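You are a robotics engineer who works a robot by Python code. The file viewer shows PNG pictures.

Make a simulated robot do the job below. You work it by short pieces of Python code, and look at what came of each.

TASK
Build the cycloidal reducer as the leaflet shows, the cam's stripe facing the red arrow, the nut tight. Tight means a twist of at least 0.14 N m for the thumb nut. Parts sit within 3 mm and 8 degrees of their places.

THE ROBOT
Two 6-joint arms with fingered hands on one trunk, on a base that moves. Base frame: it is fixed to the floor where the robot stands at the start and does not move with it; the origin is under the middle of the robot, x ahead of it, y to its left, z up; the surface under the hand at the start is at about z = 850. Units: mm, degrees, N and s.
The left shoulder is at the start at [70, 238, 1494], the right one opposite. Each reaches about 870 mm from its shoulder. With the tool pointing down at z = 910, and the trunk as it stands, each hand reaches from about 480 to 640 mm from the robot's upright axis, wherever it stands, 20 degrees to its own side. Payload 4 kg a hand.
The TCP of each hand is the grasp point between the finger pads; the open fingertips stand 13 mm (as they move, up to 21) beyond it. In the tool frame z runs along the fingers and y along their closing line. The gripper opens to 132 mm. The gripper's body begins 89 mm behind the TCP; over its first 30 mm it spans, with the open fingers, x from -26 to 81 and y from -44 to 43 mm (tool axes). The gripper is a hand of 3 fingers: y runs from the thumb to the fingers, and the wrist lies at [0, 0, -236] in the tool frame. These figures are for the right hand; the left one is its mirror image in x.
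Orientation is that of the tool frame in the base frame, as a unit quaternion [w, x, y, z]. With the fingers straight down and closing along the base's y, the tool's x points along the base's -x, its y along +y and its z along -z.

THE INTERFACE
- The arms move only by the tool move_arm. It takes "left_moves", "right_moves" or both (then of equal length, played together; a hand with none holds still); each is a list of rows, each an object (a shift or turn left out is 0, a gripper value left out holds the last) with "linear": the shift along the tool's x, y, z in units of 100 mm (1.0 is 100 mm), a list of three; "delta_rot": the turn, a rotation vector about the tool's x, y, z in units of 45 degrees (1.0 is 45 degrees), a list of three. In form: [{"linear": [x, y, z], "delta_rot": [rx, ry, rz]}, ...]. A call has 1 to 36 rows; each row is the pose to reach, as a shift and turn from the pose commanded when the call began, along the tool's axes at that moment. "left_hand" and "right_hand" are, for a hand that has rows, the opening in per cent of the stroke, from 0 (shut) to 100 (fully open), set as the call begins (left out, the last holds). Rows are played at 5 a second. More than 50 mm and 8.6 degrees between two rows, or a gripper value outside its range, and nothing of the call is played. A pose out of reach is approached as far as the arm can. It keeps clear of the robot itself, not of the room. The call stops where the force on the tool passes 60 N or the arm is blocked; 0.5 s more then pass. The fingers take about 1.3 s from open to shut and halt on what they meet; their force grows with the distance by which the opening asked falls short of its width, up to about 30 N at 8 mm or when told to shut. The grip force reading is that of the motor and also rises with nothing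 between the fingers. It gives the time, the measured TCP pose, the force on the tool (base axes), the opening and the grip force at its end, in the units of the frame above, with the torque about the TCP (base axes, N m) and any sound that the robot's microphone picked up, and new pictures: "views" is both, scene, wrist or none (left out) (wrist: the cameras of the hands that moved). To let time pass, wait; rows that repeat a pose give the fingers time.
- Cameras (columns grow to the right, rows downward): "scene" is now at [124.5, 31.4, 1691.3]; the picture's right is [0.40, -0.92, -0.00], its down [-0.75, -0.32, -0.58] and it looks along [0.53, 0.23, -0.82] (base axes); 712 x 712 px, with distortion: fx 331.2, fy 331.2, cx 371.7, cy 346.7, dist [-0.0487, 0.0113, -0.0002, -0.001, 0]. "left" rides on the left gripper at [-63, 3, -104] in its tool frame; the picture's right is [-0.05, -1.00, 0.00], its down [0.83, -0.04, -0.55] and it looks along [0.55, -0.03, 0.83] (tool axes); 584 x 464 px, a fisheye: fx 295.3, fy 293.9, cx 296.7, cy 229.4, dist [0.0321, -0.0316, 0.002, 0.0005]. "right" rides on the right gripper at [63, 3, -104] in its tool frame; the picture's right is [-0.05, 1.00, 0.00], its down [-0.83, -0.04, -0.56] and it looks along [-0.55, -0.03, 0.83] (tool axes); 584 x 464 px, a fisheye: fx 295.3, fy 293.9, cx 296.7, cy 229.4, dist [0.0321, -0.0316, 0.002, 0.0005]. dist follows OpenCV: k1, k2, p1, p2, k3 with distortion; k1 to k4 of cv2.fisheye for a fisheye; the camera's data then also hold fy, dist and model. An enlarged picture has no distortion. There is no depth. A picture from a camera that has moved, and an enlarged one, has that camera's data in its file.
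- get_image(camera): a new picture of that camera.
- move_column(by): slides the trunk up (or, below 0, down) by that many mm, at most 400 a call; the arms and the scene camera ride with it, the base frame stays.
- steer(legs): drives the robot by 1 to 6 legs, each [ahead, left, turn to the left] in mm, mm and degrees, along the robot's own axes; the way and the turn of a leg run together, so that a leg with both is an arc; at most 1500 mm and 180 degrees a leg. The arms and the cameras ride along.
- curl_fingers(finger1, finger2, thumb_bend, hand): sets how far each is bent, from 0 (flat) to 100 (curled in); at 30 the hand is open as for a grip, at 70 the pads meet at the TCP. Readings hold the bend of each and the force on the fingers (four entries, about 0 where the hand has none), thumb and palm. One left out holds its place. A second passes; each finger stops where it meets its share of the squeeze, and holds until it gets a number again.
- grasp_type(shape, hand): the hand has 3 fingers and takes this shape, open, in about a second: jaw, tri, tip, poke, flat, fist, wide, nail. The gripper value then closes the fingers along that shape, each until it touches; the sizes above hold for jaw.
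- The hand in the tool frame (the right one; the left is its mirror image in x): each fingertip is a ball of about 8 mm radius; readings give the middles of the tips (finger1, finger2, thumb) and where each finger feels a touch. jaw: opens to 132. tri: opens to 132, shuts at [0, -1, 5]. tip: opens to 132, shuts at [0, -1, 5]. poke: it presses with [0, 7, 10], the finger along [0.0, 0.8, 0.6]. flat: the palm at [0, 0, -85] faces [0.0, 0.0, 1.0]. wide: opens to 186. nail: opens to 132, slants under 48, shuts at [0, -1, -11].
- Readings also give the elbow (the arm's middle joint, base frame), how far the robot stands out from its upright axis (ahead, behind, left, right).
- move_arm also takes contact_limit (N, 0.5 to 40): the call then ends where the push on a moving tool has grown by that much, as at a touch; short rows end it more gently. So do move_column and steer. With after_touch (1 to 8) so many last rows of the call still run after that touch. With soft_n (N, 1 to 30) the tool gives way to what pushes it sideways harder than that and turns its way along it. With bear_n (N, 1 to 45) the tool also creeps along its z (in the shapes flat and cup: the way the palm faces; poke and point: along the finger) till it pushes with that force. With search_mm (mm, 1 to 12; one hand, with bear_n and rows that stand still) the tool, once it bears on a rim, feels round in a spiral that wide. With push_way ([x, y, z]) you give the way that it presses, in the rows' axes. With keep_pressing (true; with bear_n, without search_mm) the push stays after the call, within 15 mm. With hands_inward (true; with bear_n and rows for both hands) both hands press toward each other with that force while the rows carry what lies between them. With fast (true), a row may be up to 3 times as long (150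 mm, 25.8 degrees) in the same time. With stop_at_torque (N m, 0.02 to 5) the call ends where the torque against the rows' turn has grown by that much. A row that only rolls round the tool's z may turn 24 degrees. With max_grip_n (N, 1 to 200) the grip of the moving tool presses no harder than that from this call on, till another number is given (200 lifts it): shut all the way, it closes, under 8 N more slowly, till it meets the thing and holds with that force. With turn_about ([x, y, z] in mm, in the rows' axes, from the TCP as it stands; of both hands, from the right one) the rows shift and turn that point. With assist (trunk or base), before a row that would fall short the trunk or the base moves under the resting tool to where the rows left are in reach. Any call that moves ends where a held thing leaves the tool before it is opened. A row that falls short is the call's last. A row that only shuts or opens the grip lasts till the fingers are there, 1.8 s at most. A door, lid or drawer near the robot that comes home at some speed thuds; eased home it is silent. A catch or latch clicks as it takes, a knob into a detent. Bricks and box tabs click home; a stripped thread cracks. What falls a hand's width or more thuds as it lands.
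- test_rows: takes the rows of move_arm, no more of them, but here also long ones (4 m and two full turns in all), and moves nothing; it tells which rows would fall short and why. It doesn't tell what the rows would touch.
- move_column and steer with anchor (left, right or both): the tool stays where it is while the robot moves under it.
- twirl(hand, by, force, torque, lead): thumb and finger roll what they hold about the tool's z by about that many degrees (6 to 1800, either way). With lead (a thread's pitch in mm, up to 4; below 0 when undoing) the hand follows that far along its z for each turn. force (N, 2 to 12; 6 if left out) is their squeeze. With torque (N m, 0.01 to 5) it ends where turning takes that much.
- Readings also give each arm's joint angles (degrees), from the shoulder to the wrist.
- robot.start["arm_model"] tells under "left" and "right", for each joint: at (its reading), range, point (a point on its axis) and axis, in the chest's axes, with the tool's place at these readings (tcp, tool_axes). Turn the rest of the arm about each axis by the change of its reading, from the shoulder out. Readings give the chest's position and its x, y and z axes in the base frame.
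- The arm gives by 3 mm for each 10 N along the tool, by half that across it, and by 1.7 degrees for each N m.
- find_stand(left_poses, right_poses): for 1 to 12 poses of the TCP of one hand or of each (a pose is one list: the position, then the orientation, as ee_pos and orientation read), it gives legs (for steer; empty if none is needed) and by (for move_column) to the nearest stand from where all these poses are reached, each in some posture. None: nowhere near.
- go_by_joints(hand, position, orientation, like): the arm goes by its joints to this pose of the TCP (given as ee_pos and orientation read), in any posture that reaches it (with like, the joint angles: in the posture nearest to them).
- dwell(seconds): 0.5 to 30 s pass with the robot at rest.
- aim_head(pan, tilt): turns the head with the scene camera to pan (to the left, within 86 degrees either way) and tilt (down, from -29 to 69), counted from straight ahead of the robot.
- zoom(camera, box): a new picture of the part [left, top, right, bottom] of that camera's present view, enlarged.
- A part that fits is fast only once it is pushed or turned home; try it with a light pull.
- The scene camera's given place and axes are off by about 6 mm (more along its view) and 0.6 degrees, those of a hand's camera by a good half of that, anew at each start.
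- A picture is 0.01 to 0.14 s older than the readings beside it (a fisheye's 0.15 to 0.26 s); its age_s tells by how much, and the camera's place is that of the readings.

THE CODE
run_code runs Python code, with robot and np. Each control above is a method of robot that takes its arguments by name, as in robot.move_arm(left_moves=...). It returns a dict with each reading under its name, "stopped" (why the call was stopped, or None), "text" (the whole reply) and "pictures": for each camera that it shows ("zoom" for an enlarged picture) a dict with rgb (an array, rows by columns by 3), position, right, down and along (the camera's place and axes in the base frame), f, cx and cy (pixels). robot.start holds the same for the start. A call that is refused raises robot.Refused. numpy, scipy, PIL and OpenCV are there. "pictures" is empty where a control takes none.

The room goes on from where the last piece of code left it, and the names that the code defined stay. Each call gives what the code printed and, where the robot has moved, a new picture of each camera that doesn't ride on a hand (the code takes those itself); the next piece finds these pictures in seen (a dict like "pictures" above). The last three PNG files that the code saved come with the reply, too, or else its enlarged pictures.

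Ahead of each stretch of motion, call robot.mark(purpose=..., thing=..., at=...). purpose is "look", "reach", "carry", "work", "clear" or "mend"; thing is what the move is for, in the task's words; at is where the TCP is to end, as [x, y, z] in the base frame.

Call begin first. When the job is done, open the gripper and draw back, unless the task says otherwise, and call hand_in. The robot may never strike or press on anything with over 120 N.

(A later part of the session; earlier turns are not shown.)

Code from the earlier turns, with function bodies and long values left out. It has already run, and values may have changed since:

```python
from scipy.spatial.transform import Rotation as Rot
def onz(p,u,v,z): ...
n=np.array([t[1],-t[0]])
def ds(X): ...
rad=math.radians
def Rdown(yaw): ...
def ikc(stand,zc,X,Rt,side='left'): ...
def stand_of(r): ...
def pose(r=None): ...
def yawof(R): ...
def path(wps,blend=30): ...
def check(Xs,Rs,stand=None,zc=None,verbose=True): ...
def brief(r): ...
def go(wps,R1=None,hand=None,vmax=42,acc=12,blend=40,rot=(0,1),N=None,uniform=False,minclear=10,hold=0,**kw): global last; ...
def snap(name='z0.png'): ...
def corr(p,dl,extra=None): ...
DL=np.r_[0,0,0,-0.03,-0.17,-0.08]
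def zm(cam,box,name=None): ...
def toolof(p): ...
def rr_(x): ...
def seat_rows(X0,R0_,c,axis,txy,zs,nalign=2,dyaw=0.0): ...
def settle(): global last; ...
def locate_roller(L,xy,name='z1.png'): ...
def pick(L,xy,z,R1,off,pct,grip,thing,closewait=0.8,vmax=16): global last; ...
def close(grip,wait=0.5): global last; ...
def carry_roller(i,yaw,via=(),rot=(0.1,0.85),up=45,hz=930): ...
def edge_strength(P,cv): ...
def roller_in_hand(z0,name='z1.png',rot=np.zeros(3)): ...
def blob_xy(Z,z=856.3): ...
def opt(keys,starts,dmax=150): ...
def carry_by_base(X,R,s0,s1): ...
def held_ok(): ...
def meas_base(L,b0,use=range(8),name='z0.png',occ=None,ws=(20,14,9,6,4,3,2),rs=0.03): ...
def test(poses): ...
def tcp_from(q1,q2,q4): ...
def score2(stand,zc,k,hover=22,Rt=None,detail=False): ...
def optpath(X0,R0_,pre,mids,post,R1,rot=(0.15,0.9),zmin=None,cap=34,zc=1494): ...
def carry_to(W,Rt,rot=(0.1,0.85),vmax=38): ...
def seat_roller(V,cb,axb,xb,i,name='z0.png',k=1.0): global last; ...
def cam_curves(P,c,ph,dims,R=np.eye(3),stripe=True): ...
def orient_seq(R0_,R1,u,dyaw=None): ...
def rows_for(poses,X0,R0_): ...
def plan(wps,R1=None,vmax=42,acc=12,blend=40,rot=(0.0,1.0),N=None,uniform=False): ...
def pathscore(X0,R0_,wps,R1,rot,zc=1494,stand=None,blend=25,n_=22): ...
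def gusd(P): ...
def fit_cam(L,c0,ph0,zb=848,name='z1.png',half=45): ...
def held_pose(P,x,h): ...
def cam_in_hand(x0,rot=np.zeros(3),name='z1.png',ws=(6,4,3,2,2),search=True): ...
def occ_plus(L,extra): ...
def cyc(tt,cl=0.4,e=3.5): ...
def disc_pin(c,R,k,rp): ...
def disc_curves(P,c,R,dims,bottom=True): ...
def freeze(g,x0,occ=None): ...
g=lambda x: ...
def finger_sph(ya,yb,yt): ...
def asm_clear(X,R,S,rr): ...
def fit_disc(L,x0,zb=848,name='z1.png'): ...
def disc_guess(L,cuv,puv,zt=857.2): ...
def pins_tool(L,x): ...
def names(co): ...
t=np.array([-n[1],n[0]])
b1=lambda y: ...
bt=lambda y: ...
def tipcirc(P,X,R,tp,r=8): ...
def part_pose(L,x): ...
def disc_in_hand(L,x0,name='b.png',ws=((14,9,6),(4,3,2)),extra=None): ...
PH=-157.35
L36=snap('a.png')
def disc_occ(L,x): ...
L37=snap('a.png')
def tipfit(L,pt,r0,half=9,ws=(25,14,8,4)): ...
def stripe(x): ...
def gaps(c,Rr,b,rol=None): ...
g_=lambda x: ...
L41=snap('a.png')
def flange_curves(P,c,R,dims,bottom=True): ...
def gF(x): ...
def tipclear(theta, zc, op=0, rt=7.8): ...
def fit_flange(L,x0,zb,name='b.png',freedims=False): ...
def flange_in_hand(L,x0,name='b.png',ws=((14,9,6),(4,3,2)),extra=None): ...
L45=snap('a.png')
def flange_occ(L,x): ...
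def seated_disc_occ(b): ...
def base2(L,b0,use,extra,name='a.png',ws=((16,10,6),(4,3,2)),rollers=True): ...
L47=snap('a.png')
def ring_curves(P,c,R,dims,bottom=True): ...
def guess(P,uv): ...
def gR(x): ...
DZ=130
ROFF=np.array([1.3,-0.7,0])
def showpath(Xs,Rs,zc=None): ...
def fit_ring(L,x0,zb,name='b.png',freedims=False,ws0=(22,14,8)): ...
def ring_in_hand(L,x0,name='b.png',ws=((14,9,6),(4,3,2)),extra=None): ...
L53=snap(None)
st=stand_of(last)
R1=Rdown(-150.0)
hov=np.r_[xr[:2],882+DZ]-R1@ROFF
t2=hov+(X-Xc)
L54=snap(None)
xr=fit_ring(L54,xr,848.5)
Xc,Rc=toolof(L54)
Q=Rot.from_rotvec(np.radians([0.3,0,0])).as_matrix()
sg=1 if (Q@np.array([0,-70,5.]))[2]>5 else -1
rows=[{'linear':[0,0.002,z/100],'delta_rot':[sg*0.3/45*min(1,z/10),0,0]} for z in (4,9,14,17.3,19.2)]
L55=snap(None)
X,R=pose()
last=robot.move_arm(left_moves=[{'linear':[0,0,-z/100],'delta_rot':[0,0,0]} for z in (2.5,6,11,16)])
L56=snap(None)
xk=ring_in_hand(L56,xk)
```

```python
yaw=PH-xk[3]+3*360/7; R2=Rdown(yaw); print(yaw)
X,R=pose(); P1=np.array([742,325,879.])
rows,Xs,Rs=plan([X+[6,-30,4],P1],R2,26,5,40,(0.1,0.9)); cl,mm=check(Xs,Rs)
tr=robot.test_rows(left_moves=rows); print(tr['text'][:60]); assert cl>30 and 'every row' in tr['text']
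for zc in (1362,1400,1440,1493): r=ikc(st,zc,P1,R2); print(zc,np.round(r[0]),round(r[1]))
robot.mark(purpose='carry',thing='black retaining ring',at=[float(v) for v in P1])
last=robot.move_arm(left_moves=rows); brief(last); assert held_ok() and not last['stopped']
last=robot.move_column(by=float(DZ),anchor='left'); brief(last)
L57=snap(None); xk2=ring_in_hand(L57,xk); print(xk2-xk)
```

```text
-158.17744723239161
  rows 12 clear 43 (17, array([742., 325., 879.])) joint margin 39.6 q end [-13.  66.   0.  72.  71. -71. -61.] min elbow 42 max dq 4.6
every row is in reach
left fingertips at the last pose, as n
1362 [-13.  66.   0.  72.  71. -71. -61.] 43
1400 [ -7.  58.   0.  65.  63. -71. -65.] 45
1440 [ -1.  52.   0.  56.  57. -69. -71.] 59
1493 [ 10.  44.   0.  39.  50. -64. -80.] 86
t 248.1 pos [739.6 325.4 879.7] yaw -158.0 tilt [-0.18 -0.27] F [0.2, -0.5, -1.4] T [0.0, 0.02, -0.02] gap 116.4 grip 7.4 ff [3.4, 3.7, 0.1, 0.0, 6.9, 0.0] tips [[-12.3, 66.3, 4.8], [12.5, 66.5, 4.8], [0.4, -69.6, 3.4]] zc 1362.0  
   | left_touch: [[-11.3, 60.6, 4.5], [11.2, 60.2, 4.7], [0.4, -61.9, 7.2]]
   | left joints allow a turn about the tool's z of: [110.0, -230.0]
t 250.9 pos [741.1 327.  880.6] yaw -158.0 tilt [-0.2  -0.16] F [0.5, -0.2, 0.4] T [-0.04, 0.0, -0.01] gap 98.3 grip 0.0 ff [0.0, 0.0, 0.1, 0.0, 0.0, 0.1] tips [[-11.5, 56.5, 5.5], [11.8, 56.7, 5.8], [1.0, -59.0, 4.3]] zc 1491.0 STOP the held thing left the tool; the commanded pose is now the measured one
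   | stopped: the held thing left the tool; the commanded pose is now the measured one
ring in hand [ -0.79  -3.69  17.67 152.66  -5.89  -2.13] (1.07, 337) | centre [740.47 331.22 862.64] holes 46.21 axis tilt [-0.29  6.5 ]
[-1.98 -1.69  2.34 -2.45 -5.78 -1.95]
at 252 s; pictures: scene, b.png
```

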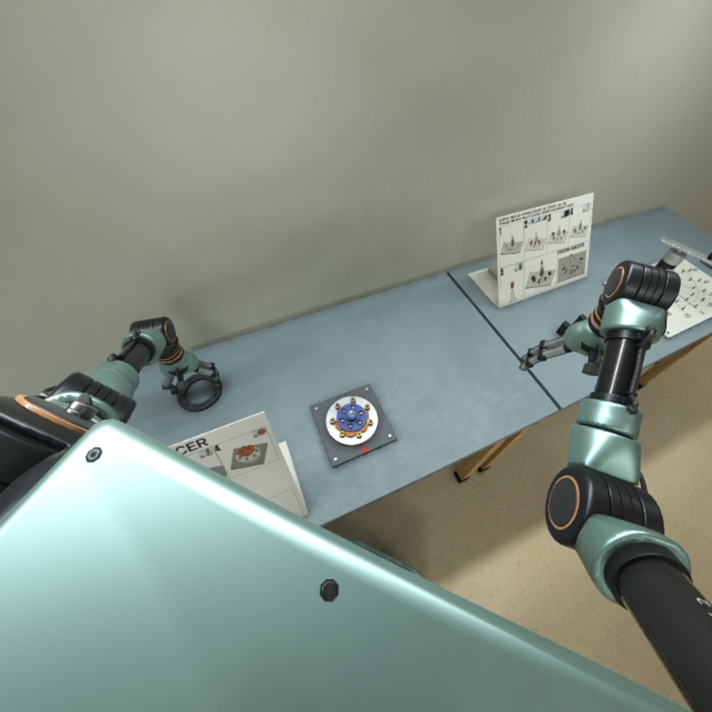

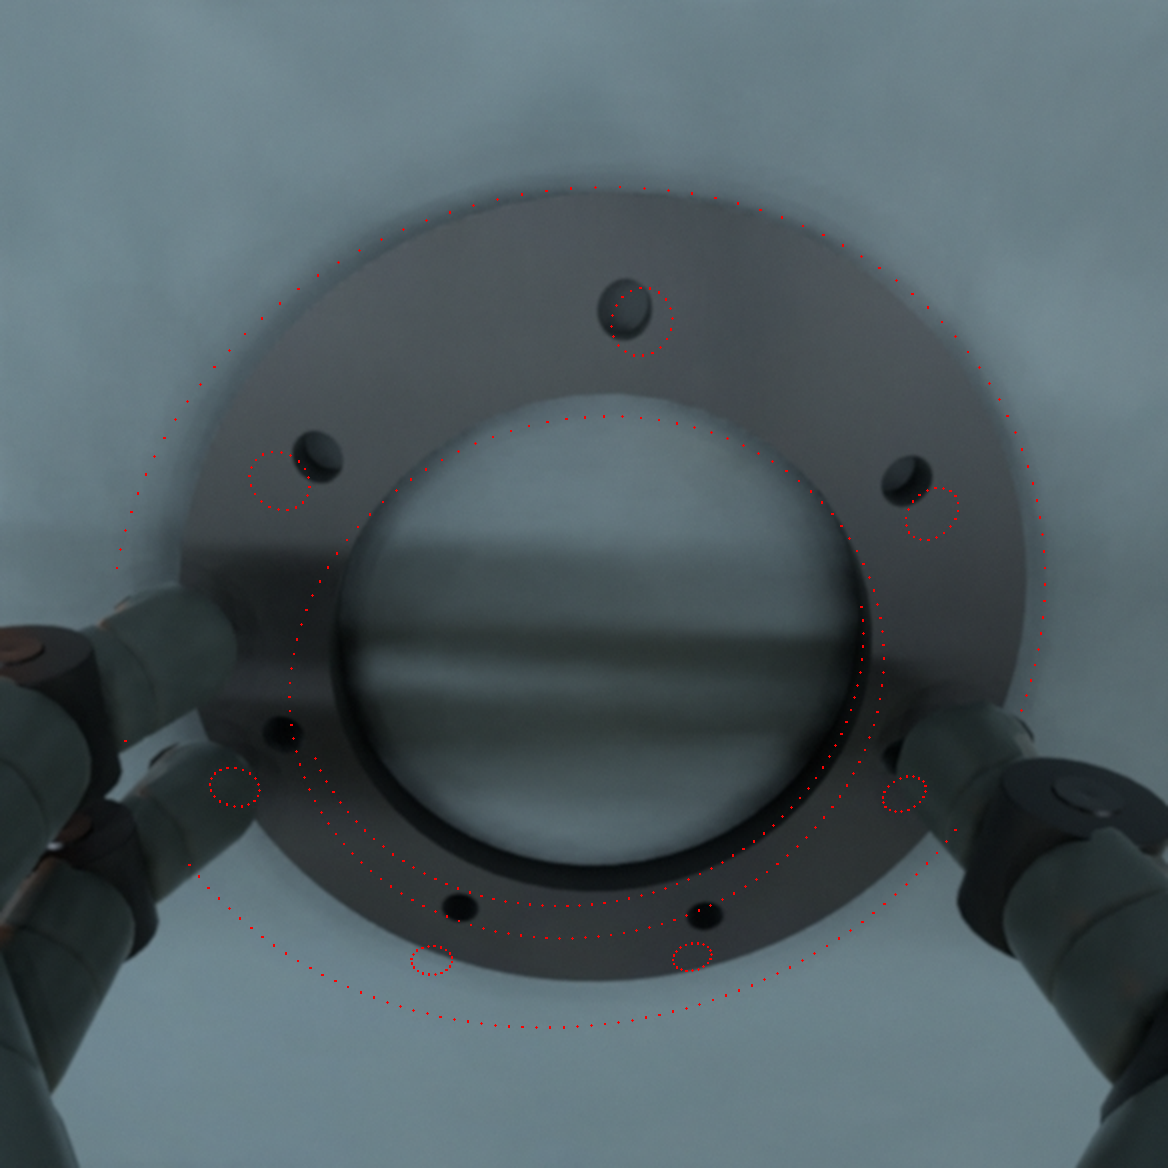

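```python
L57=snap('a.png')
st=stand_of(last)
print('clearance (elbow angle) at z=876, trunk on top; columns s')
ss=list(range(-480,60,45)); print('      ',ss)
for d_ in (660,690,720,750,780,810,840):
    row=[]
    for s_ in ss:
        xy=d_*n+s_*t; r=ikc(st,1492,np.r_[xy,876],Rdown(-157.6)); row.append('   --    ' if r is None else '%3d(%2d,%2d)'%(r[1],r[0][3],r[0][1]))
    print(d_,' '.join(row))
# plate corners / height from two hand pictures
for L_,uv in ((L36,[(286,110)]),(L37,[(251,116),(433,553)]),(L41,[(217,117),(421,581)]),(L45,[(290,113),(821,4),(838,459)]),(L47,[(234,132),(420,597)])):
    P=corr(L_,DL); print([[np.round(ds(onz(P,u/2,v/2,z_))[:2],1).tolist() for z_ in (856,860)] for u,v in uv])
Sp=zm('scene',[300,375,410,485],'b.png')
```

```text
clearance (elbow angle) at z=876, trunk on top; columns s
       [-480, -435, -390, -345, -300, -255, -210, -165, -120, -75, -30, 15]
660    --      99(27, 0)  49(47, 2)  15(59, 5)  -8(67,10) -10(73,14)  -7(78,20)   0(82,26)  10(84,32)  24(85,38)  40(85,45)  55(84,50)
690    --        --      62(35, 4)  22(50, 7)   1(60,11)  -2(67,16)   0(72,21)   5(75,27)  15(78,33)  29(79,39)  45(79,44)  60(77,49)
720    --        --        --      42(39, 9)  17(51,13)  10(59,17)   9(64,22)  13(68,28)  22(71,33)  35(72,38)  50(72,43)  63(70,48)
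750    --        --        --        --      43(38,14)  29(48,18)  24(55,23)  26(60,28)  33(62,33)  43(64,38)  54(64,43)  67(62,47)
780    --        --        --        --        --      59(34,19)  47(43,23)  44(49,28)  46(52,33)  53(54,37)  62(54,41)  72(52,45)
810    --        --        --        --        --        --      88(23,23)  72(34,28)  68(39,32)  70(41,36)  76(40,40)  83(38,43)
840    --        --        --        --        --        --        --        --        --        --        --        --    
[[[640.3, -427.4], [638.3, -426.7]]]
[[[641.3, -427.2], [638.8, -426.5]], [[639.7, -247.1], [637.3, -250.5]]]
[[[640.2, -426.9], [637.4, -426.2]], [[639.9, -246.7], [637.1, -250.8]]]
[[[465.1, -429.7], [465.6, -427.7]], [[463.3, -248.5], [463.8, -250.0]], [[644.6, -248.2], [641.5, -249.8]]]
[[[465.1, -430.7], [465.8, -428.2]], [[646.9, -427.9], [643.1, -425.5]]]
at 254 s; pictures: a.png, b.png
```

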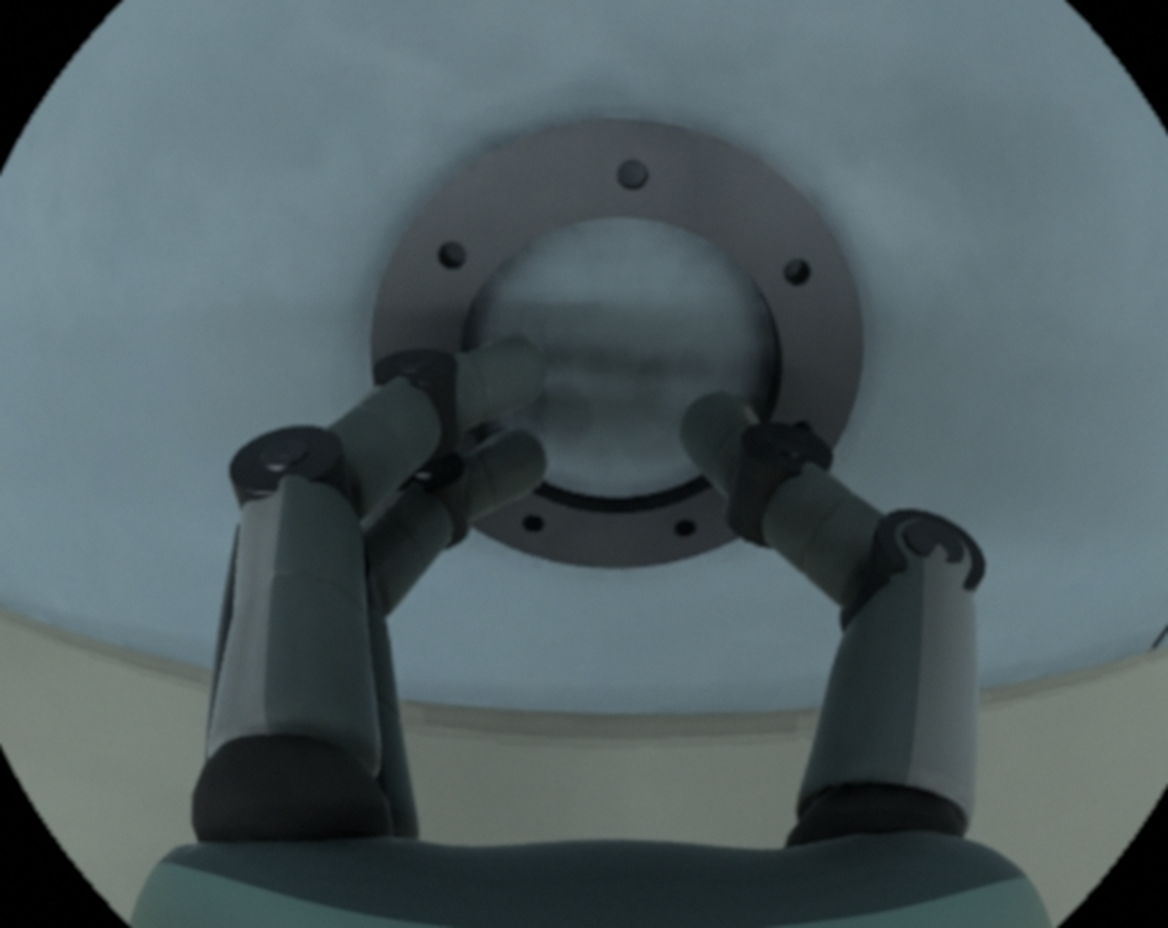

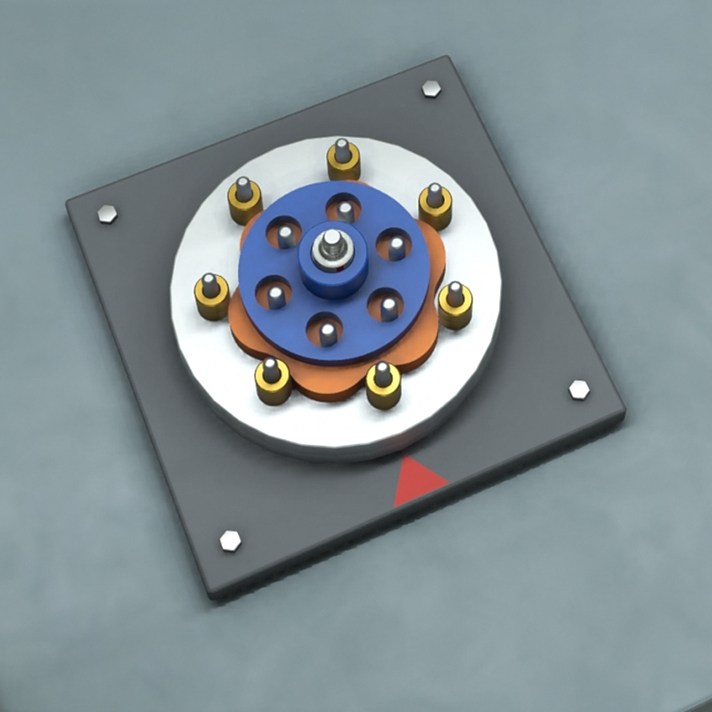

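```python
g1_,r1=guess(corr(L57,DL),np.array([(632,174),(796,271),(685,527),(533,523),(452,255)])/2); print(g1_,r1)
xr=fit_ring(L57,g1_,848.5,ws0=(14,8,5)); Xc,Rc=toolof(L57); print(Rc.T@(np.r_[xr[:2],xr[3]]-Xc), xr[2]-yawof(Rc),np.degrees(Rc[:2,2]),ds(np.r_[xr[:2],0]))
def dsz(d_,s_,z_): return np.r_[d_*n+s_*t,z_]
RL=Rot.from_rotvec(np.r_[t,0]*rad(4.5)).as_matrix()@Rdown(-157.63); print('tool z',RL[:,2]@np.r_[n,0])
for s_ in (-365,-375,-385):
    for z_ in (880,863):
        for R_ in (Rdown(-157.63),RL):
            r=ikc(st,1492,dsz(692,s_,z_),R_); print(s_,z_,None if r is None else (np.round(r[0]),round(r[1])),end=' | ')
        print()
X0=np.r_[xr[:2],873]
W=[dsz(795,-120,876),dsz(770,-255,878),dsz(735,-325,880),dsz(693,-372,881)]
pts,Ls=path([X0]+W,60)
for s in np.linspace(0,Ls[-1],14):
    X_=np.array([np.interp(s,Ls,pts[:,j]) for j in range(3)]); r=ikc(st,1492,X_,Rdown(-157.63)); print(np.round(ds(X_)),None if r is None else (np.round(r[0]),round(r[1])))
print(Ls[-1])
```

```text
[741.31 333.6   -2.77] 50.5225860677751
ring [740.69 333.44  -2.85 847.92] (0.35, 431)
[ 0.34 -5.61 32.48] 155.07211499504518 [ 0.04 -0.26] [811.86  26.45   0.  ]
tool z -0.07845909572784492
-365 880 (array([ 29.,   6.,   0.,  46.,   6., -75., -47.]), 38) | -365 880 (array([ 33.,   7.,   0.,  38.,   9., -75., -50.]), 51) | 
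-365 863 (array([ 31.,   6.,   0.,  39.,   5., -70., -48.]), 42) | -365 863 (array([ 37.,   7.,   0.,  28.,   9., -69., -51.]), 62) | 
-375 880 (array([ 31.,   5.,   0.,  43.,   5., -73., -47.]), 47) | -375 880 (array([ 36.,   6.,   0.,  34.,   9., -73., -49.]), 62) | 
-375 863 (array([ 33.,   5.,   0.,  35.,   5., -68., -47.]), 53) | -375 863 (array([ 41.,   6.,   0.,  21.,   9., -65., -51.]), 81) | 
-385 880 (array([ 33.,   5.,   0.,  39.,   4., -72., -47.]), 57) | -385 880 (array([ 39.,   6.,   0.,  29.,   8., -71., -49.]), 76) | 
-385 863 (array([ 36.,   4.,   0.,  30.,   4., -66., -47.]), 66) | -385 863 None | 
[812.  26. 873.] (array([ 12.,  44.,   0.,  34.,  50., -62., -83.]), 87)
[808.  -6. 874.] (array([ 11.,  42.,   0.,  40.,  47., -64., -78.]), 78)
[804. -38. 874.] (array([ 12.,  40.,   0.,  43.,  43., -66., -73.]), 71)
[801. -71. 875.] (array([ 13.,  37.,   0.,  45.,  39., -68., -70.]), 65)
[ 796. -103.  876.] (array([ 15.,  34.,   0.,  47.,  36., -69., -67.]), 59)
[ 792. -136.  876.] (array([ 18.,  31.,   0.,  47.,  32., -71., -65.]), 53)
[ 786. -168.  877.] (array([ 20.,  28.,   0.,  47.,  28., -71., -63.]), 49)
[ 780. -200.  877.] (array([ 23.,  25.,   0.,  46.,  24., -72., -61.]), 46)
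[ 773. -232.  878.] (array([ 25.,  22.,   0.,  44.,  21., -72., -59.]), 45)
[ 764. -263.  878.] (array([ 28.,  19.,   0.,  42.,  17., -72., -57.]), 43)
[ 751. -293.  879.] (array([ 29.,  15.,   0.,  42.,  14., -72., -55.]), 41)
[ 734. -321.  880.] (array([ 30.,  12.,   0.,  42.,  11., -73., -52.]), 38)
[ 715. -348.  880.] (array([ 30.,   9.,   0.,  43.,   8., -73., -50.]), 38)
[ 693. -372.  881.] (array([ 30.,   6.,   0.,  44.,   5., -74., -47.]), 44)
424.9577863028851
at 254 s; pictures: b.png
```

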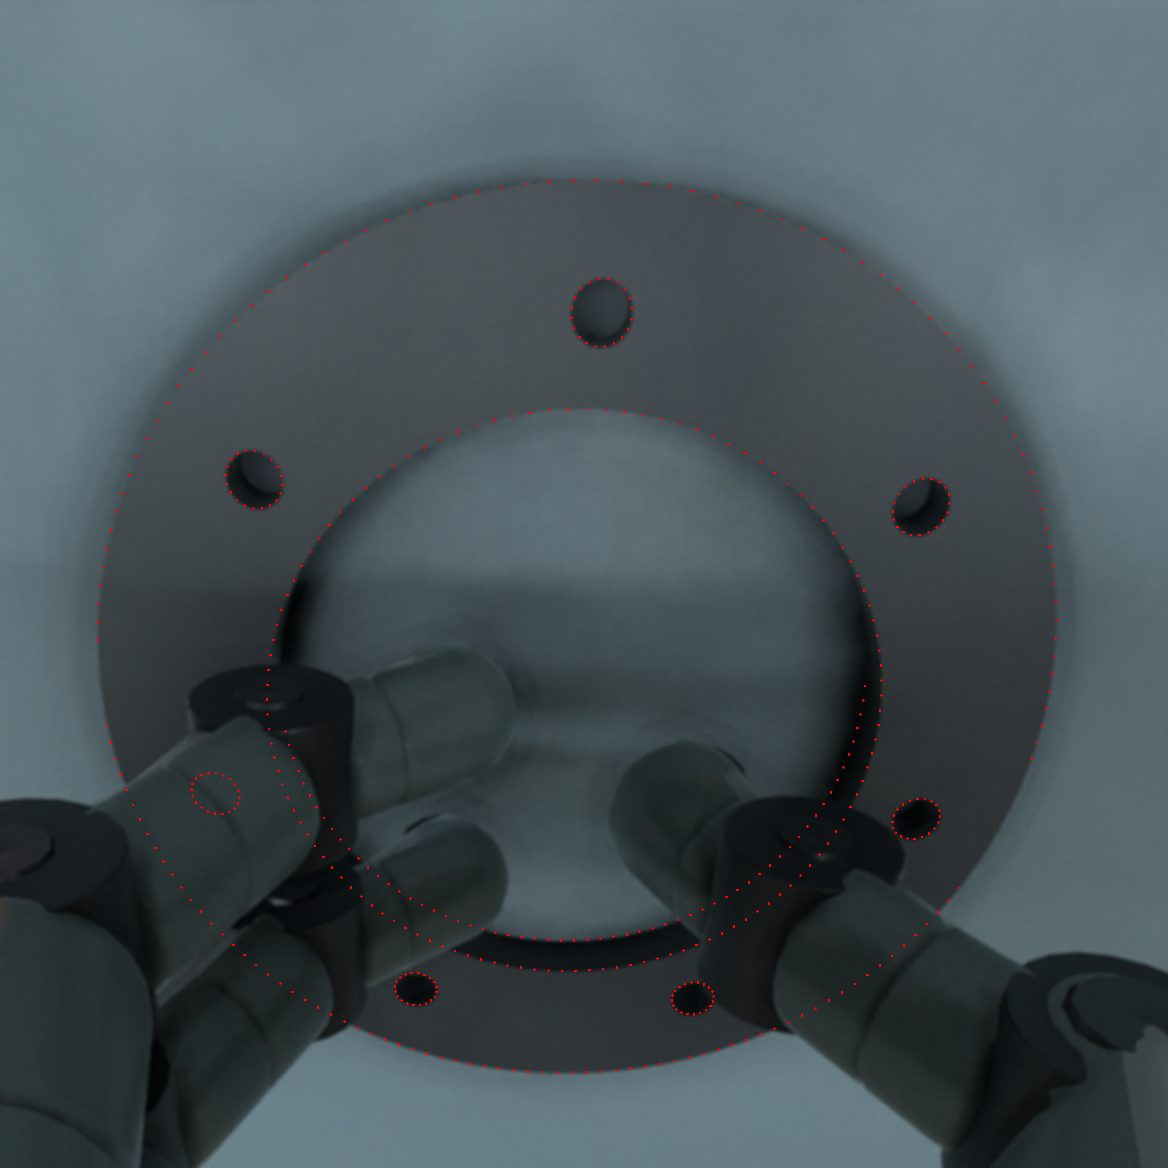

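```python
Xc,Rc=toolof(L57); R1=Rdown(-157.7)@Rot.from_rotvec(np.radians([-0.25,0,0])).as_matrix()
tgt=np.r_[xr[:2],xr[3]+14.6]-np.r_[(R1@ROFF)[:2],0]; print(tgt)
poses=[]
for k,dz in enumerate((0.5,1,2,3,4,5.5,9,13,16,Xc[2]-tgt[2])):
    s=min(1,(k+1)/4); Rk,_=orient_seq(Rc,R1,np.array([s]),None); poses.append((np.r_[Xc[:2]+s*(tgt[:2]-Xc[:2]),Xc[2]-dz],Rk[0]))
rows=rows_for(poses,Xc,Rc); check([p[0] for p in poses]+[tgt-[0,0,4]],[p[1] for p in poses]+[R1]); tr=robot.test_rows(left_moves=rows_for(poses+[(tgt-[0,0,4],R1)],Xc,Rc)); print(tr['text'][:200]); assert 'every row' in tr['text']
robot.mark(purpose='mend',thing='black retaining ring',at=[float(v) for v in tgt])
last=robot.move_arm(left_moves=rows,left_hand=97.5,contact_limit=4); brief(last)
L58=snap(None); xk=ring_in_hand(L58,[1.3,-0.7,15,154.9,0,0])
```

```text
[739.75 332.3  862.52]
  rows 11 clear 84 (15, array([740., 332., 864.])) joint margin 24.8 q end [ 16.  42.   0.  27.  49. -59. -87.] min elbow 27 max dq 2.9
every row is in reach
left fingertips at the last pose, as now bent (base frame): [[731.0, 317.0, 854.0], [753.0, 327.0, 853.0], [734.0, 343.0, 854.0]]
t 256.6 pos [738.9 330.6 862.4] yaw -158.0 tilt [-0.32 -0.18] F [0.2, -0.4, 1.0] T [0.04, 0.01, 0.0] gap 128.7 grip 0.1 ff [0.1, 0.1, 0.0, 0.0, 0.6, 0.1] tips [[-12.8, 73.0, 5.2], [12.3, 72.0, 4.0], [0.4, -73.6, 3.6]] zc 1491.0  
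   | left_touch: [-, -, [0.9, -73.0, 12.7]]
   | left joints allow a turn about the tool's z of: [80.0, -250.0]
ring in hand [  1.22  -0.93  16.91 155.03   0.25   0.24] (0.16, 483) | centre [739.04 332.88 845.87] holes 48.51 axis tilt [-0.01 -0.11]
at 257 s; pictures: scene, b.png
```

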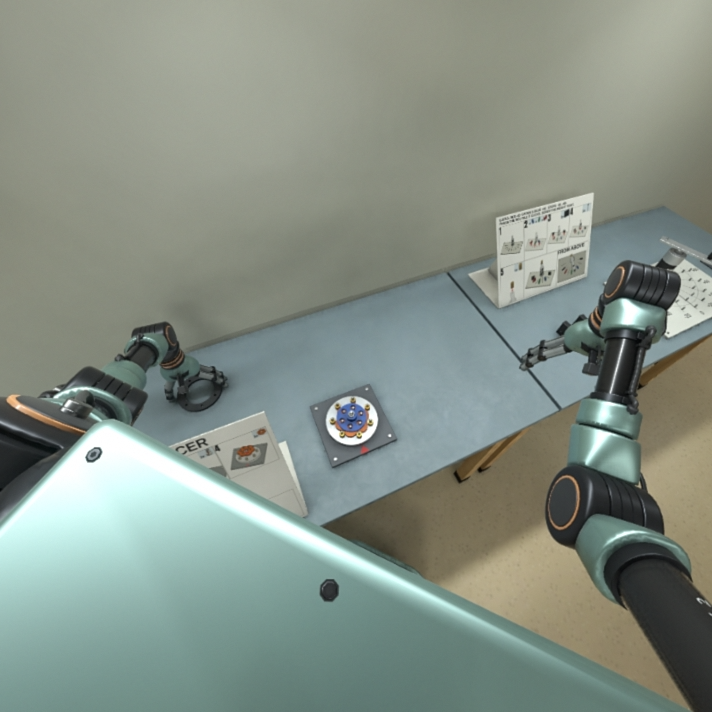

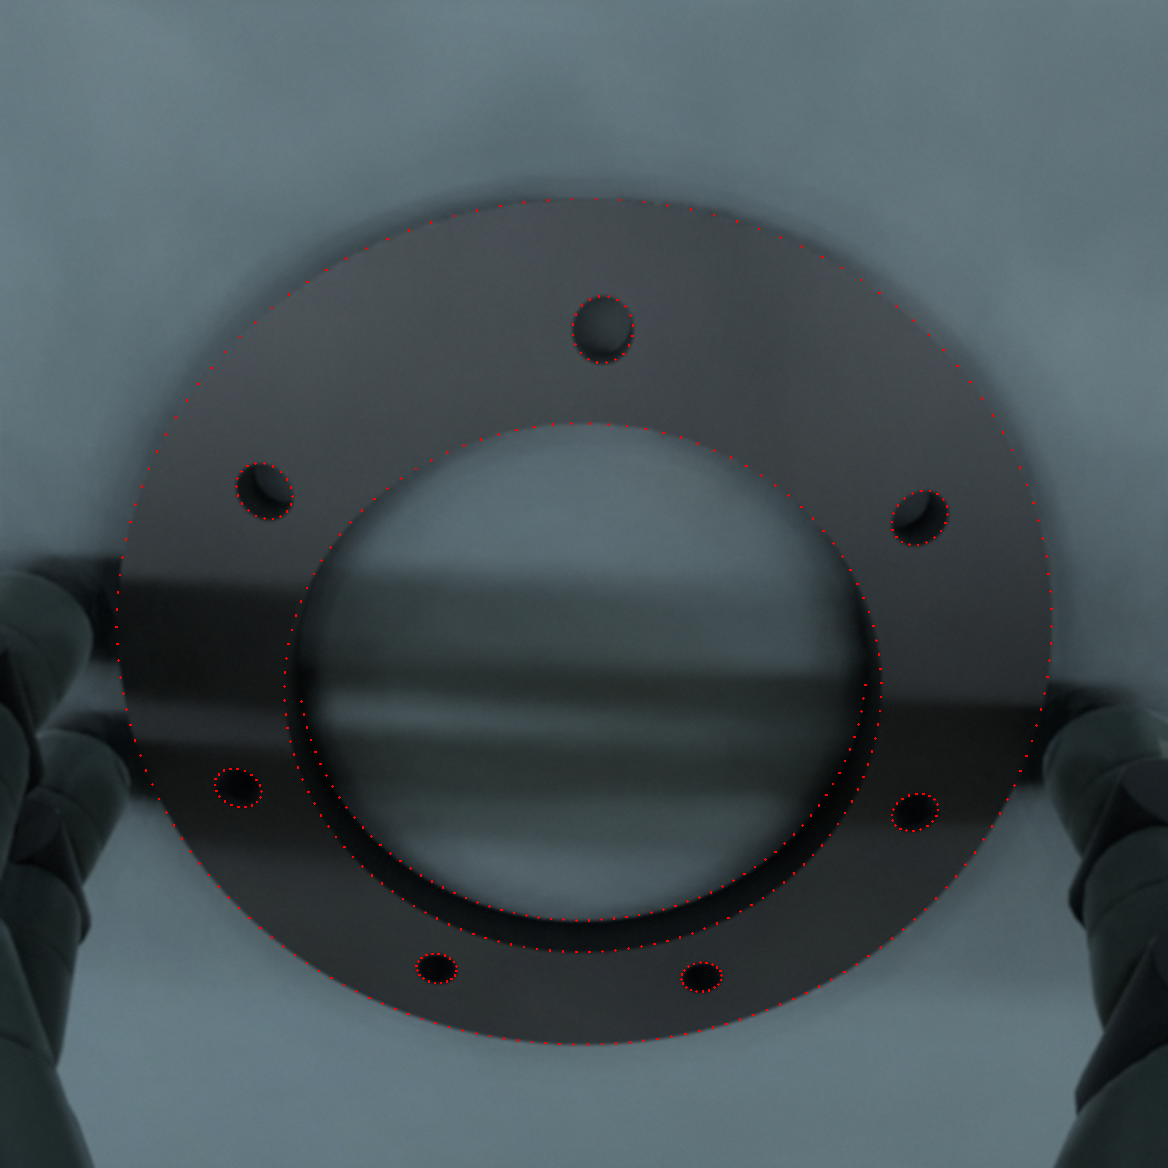

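```python
last=robot.move_arm(left_moves=[{'linear':[0,0,0.003],'delta_rot':[0,0,0]}],left_hand=0,max_grip_n=3); brief(last)
last=robot.move_arm(left_moves=[{'linear':[0,0,z/100],'delta_rot':[0,0,0]} for z in (2,4,4)],left_hand=0,max_grip_n=7,contact_limit=12); brief(last)
last=robot.dwell(seconds=0.5); brief(last)
X,R=pose(); up=np.array([0,0,3.7]); R2=Rdown(-157.63)
W=[X+[0,0,10]+up,dsz(795,-120,874)+up,dsz(771,-250,876)+up,dsz(738,-312,880)+up,dsz(691,-360,882)+up]
rows,Xs,Rs=plan(W,R2,36,6,30,(0.1,0.9)); cl,mm=check(Xs-up,Rs); print(np.round(Xs[:4]-up))
tr=robot.test_rows(left_moves=rows); print(tr['text'][:60]); assert cl>25 and 'every row' in tr['text'] and held_ok()
robot.mark(purpose='carry',thing='black retaining ring',at=[float(v) for v in W[-1]-up])
last=robot.move_arm(left_moves=rows); brief(last); settle(); brief(last)
L59=snap('a.png'); xk=ring_in_hand(L59,[1.3,-1.5,15.5,155,0,0])
```

```text
t 257.3 pos [739.1 330.3 862.1] yaw -158.0 tilt [-0.2  -0.16] F [0.2, 0.1, 0.4] T [-0.01, 0.0, 0.01] gap 117.1 grip 3.0 ff [1.4, 1.6, 0.0, 0.0, 2.5, 0.0] tips [[-12.0, 65.1, 5.6], [11.8, 66.0, 5.4], [0.3, -70.6, 4.4]] zc 1491.0  
   | left_touch: [[-10.6, 61.2, 5.0], [11.5, 62.1, 6.9], [-0.5, -63.0, 5.3]]
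   | left joints allow a turn about the tool's z of: [80.0, -250.0]
t 258.1 pos [739.4 330.5 862.2] yaw -158.0 tilt [ 0.16 -0.2 ] F [-2.2, -0.3, 8.9] T [0.0, -0.04, -0.03] gap 117.4 grip 7.0 ff [3.3, 6.2, 0.1, 0.1, 8.2, 0.0] tips [[-12.0, 65.1, 5.6], [11.8, 66.0, 5.4], [0.6, -69.6, 4.6]] zc 1490.0  
   | left_touch: [[-11.1, 59.7, 5.3], [11.3, 68.3, 11.1], [-0.5, -66.0, 8.5]]
   | left joints allow a turn about the tool's z of: [80.0, -250.0]
t 258.6 pos [738.6 330.7 863.4] yaw -158.0 tilt [ 0.16 -0.2 ] F [-2.2, 0.3, 8.9] T [-0.03, -0.06, -0.01] gap 117.3 grip 7.1 ff [3.2, 6.8, 0.0, 0.0, 7.9, 0.0] tips [[-12.0, 65.1, 5.6], [11.8, 66.0, 5.4], [0.6, -69.6, 4.6]] zc 1489.9  
   | left_mean force: [-1.83, 0.55, 9.27]
   | left_touch: [[-10.4, 59.9, 5.3], [11.2, 68.6, 11.4], [0.5, -65.5, 7.0]]
   | right_mean force: [0.14, 0.3, -0.12]
  rows 18 clear 28 (15, array([786., -46., 881.])) joint margin 15.9 q end [ 27.   7.   0.  49.   6. -76. -47.] min elbow 33 max dq 4.6
[[739. 331. 864.]
 [740. 325. 871.]
 [745. 311. 873.]
 [751. 290. 874.]]
every row is in reach
left fingertips at the last pose, as n
t 262.2 pos [793.4 -36.8 882.2] yaw -157.4 tilt [-0.29 -0.29] F [-0.5, 0.0, 0.1] T [0.03, 0.02, -0.01] gap 102.1 grip 0.0 ff [0.0, 0.1, 0.1, 0.1, 0.0, 0.1] tips [[-12.2, 58.2, 6.0], [11.9, 59.4, 6.6], [0.3, -59.1, 3.9]] zc 1490.5 STOP stopped in row 16 (left hand): the held thing left the tool; the commanded pose is now the measured one
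   | left joints allow a turn about the tool's z of: [120.0, -220.0]
   | stopped in row 16 (left hand): the held thing left the tool; the commanded pose is now the measured one
t 262.9 pos [793.2 -36.8 882.2] yaw -157.5 tilt [-0.31 -0.18] F [0.4, 0.0, 0.1] T [0.02, 0.04, 0.02] gap 86.5 grip 0.1 ff [0.1, 0.0, 0.0, 0.1, 0.0, 0.1] tips [[-12.7, 48.0, 4.7], [12.8, 50.5, 5.5], [-0.8, -52.9, 4.1]] zc 1490.5  
   | left_mean force: [-0.22, 0.15, -0.32]
   | right_mean force: [0.05, -0.05, 0.02]
ring in hand [ -0.14  -2.02  13.37 156.92  11.15  -6.88] (1.0, 319) | centre [791.48 -33.11 868.24] holes 0.09 axis tilt [10.72 -7.43]
at 264 s; pictures: scene, a.png, b.png
```

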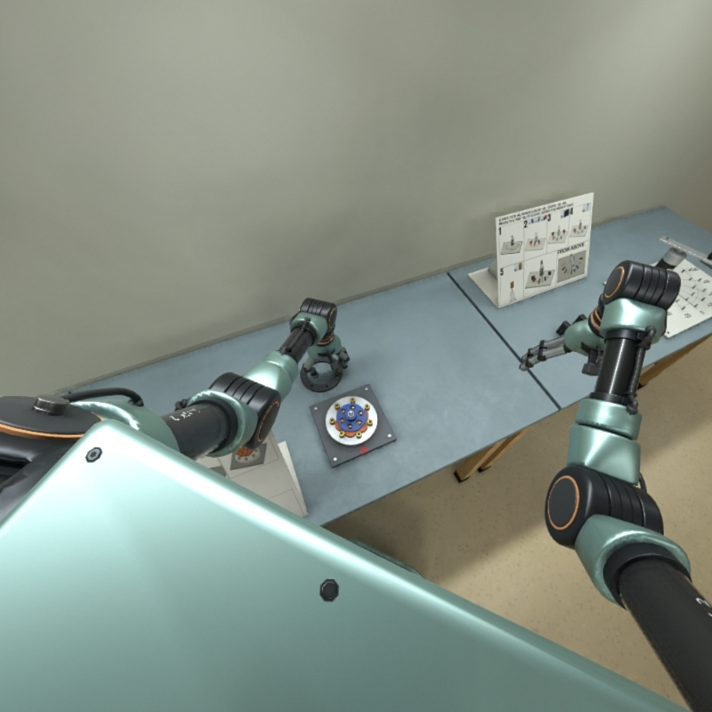

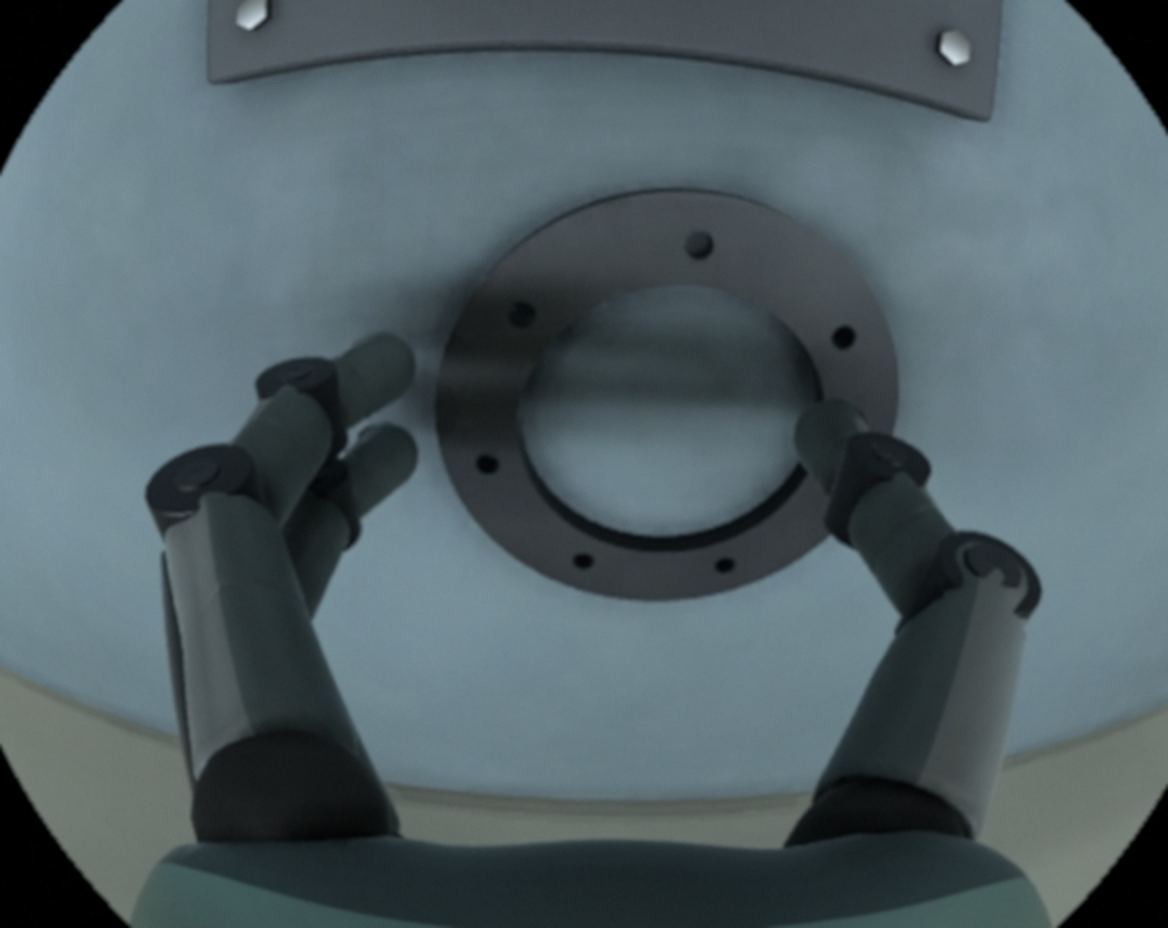

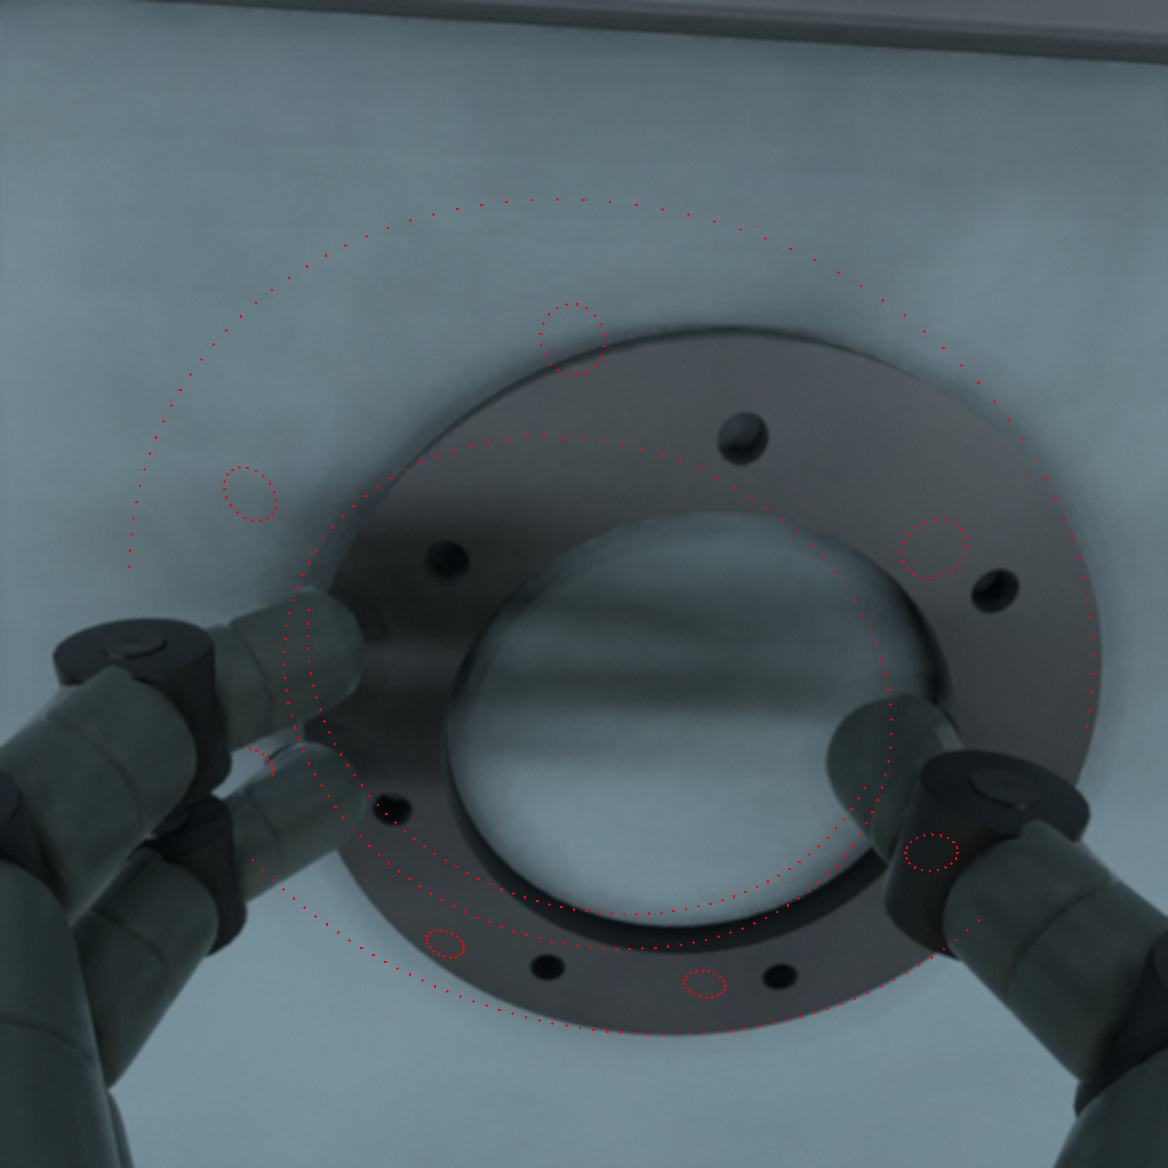

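```python
L59=snap(None)
g1_,r1=guess(corr(L59,DL),np.array([(699,245),(843,337),(724,565),(583,561),(487,464),(521,314)])/2); print(g1_,r1)
xr=fit_ring(L59,g1_,848.5,ws0=(14,8,5)); Xc,Rc=toolof(L59); print(Rc.T@(np.r_[xr[:2],xr[3]]-Xc), xr[2]-yawof(Rc),np.degrees(Rc[:2,2]),ds(np.r_[xr[:2],0]))
P=corr(L59,DL)
for z_ in (856,858,860): print(z_,[np.round(ds(onz(P,u/2,v/2,z_))[:2],1).tolist() for u,v in [(209,79),(990,116),(560,42),(252,12),(955,47)]])
Z=zm('left',[430,5,510,85],'a.png'); Z2=zm('scene',[320,440,350,470],'c.png')
```

```text
[799.26  -9.23  -3.15] 50.82132240746181
ring [798.28  -9.78  -3.17 848.35] (0.25, 378)
[ 15.13 -21.01  33.18] 154.3348483838349 [-0.19 -0.18] [ 734.49 -312.86    0.  ]
856 [[641.6, -428.1], [640.3, -245.6], [641.7, -345.6], [627.2, -415.7], [626.3, -258.1]]
858 [[641.9, -426.7], [640.6, -247.0], [642.0, -345.5], [627.7, -414.5], [626.8, -259.3]]
860 [[642.1, -425.3], [640.8, -248.4], [642.2, -345.4], [628.1, -413.3], [627.2, -260.6]]
at 266 s; pictures: b.png, a.png, c.png
```

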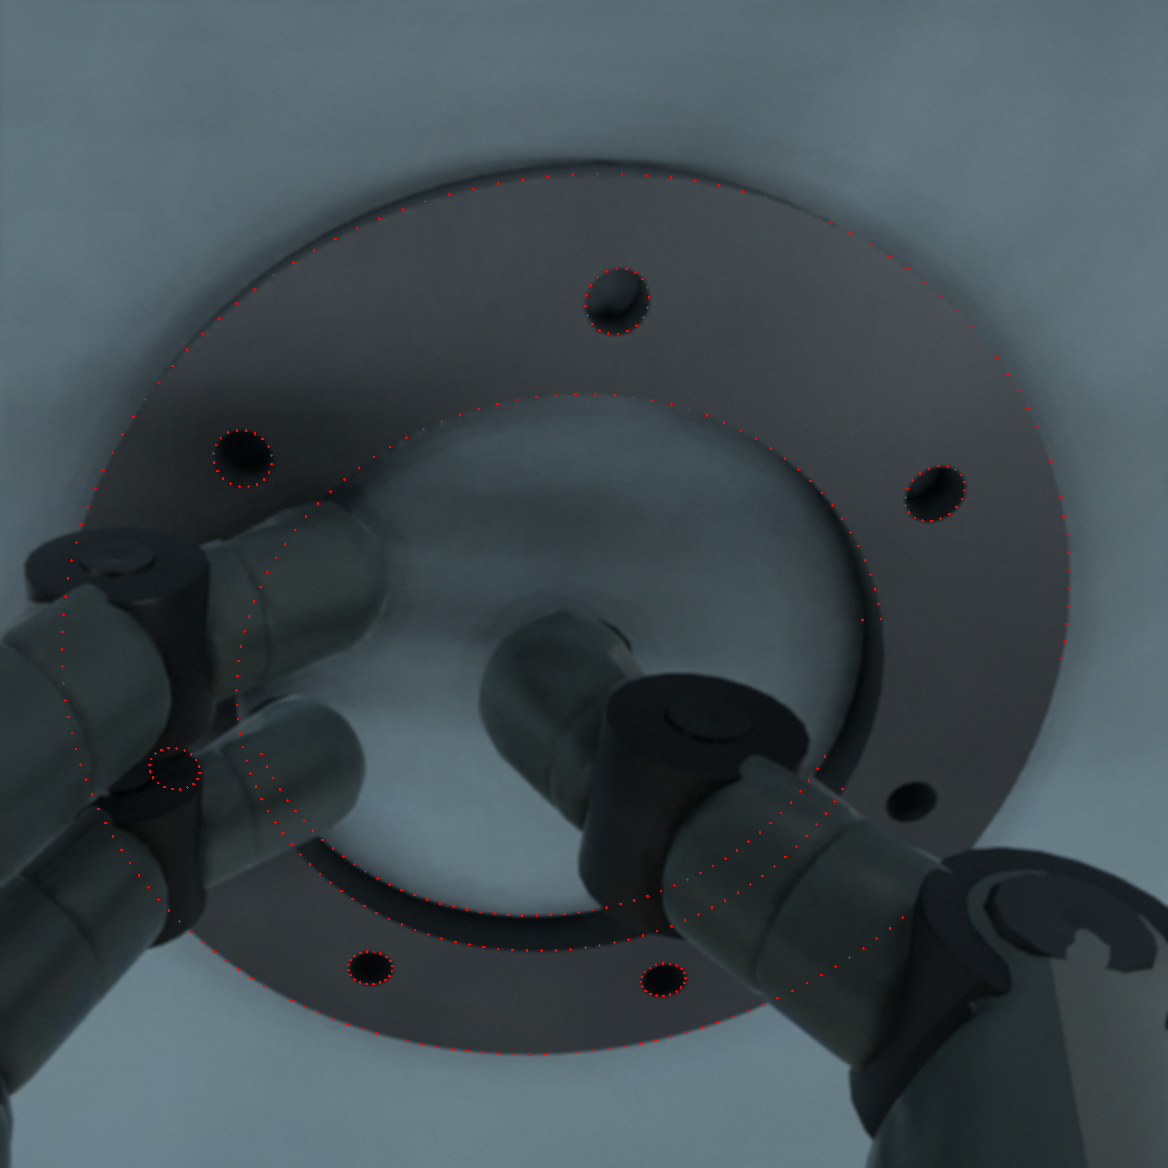

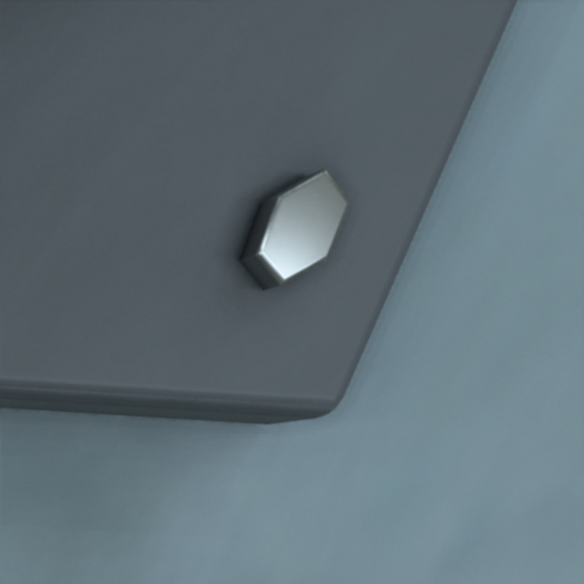

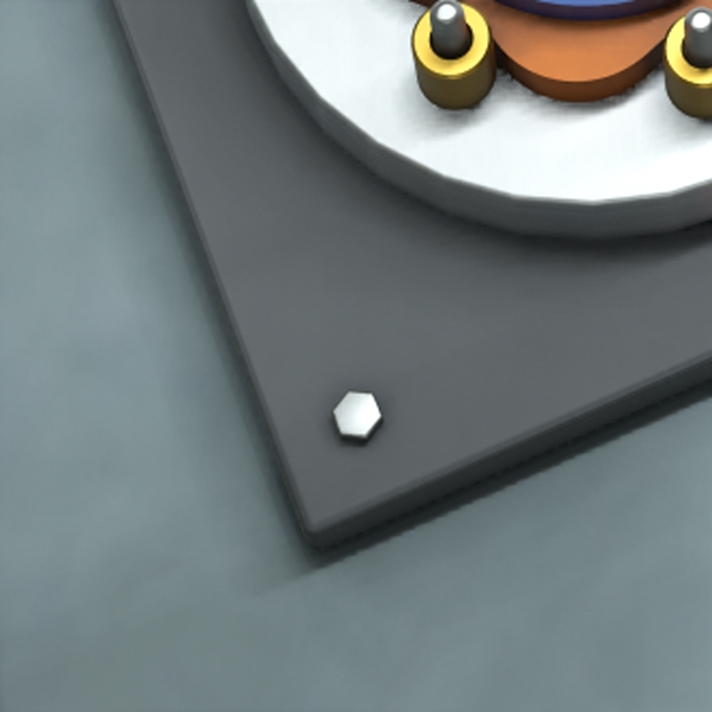

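```python
RL=Rot.from_rotvec(np.r_[t,0]*rad(5.0)).as_matrix()@Rdown(-157.63)
for s_ in (-345,-352,-358,-364):
    print(s_,[(lambda r:None if r is None else (round(r[0][3]),round(r[1])))(ikc(st,1490.5,dsz(d_,s_,z_),R_)) for d_,z_,R_ in ((692,881,Rdown(-157.6)),(692,872,RL),(692,864,RL))])
Xc,Rc=toolof(L59); R1=Rdown(-157.63)@Rot.from_rotvec(np.radians([-0.2,0,0])).as_matrix()
tgt=np.r_[xr[:2],xr[3]+14.5]-np.r_[(R1@ROFF)[:2],0]; print(tgt)
poses=[]
for k,dz in enumerate((0.3,1,2,3,4.5,6.5,10,14,17,Xc[2]-tgt[2])):
    s=[0.12,0.38,0.68,0.9,1][min(k,4)]; Rk,_=orient_seq(Rc,R1,np.array([s]),None); poses.append((np.r_[Xc[:2]+s*(tgt[:2]-Xc[:2]),Xc[2]-dz],Rk[0]))
rows=rows_for(poses,Xc,Rc); cl,mm=check([p[0] for p in poses]+[tgt-[0,0,4]],[p[1] for p in poses]+[R1]); tr=robot.test_rows(left_moves=rows_for(poses+[(tgt-[0,0,4],R1)],Xc,Rc)); print(tr['text'][:60]); assert 'every row' in tr['text'] and cl>22
robot.mark(purpose='mend',thing='black retaining ring',at=[float(v) for v in tgt])
last=robot.move_arm(left_moves=rows,left_hand=98,contact_limit=4); brief(last)
L60=snap(None); xk=ring_in_hand(L60,[1.3,-0.7,15.5,154.4,0,0])
```

```text
-345 [(52, 22), (41, 35), (37, 38)]
-352 [(50, 27), (39, 41), (35, 45)]
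-358 [(49, 31), (36, 47), (32, 52)]
-364 [(47, 35), (34, 54), (29, 60)]
[797.34 -10.92 862.85]
  rows 11 clear 30 (15, array([794., -26., 881.])) joint margin 20.1 q end [ 31.  12.   0.  36.  11. -68. -54.] min elbow 36 max dq 2.0
every row is in reach
left fingertips at the last pose, as n
t 268.2 pos [797.2 -12.3 863.5] yaw -157.4 tilt [ 0.16 -0.2 ] F [-0.2, -0.9, 0.1] T [0.05, 0.02, 0.01] gap 130.8 grip 0.2 ff [0.0, 0.0, 0.0, 0.1, 0.3, 0.0] tips [[-11.7, 74.3, 4.1], [12.6, 72.2, 5.6], [0.4, -73.6, 4.3]] zc 1491.7  
   | left joints allow a turn about the tool's z of: [120.0, -220.0]
ring in hand [  1.12  -0.72  18.04 154.37   0.3   -0.08] (0.14, 483) | centre [798.11 -11.32 845.16] holes 48.26 axis tilt [-0.11 -0.04]
at 268 s; pictures: scene, b.png
```

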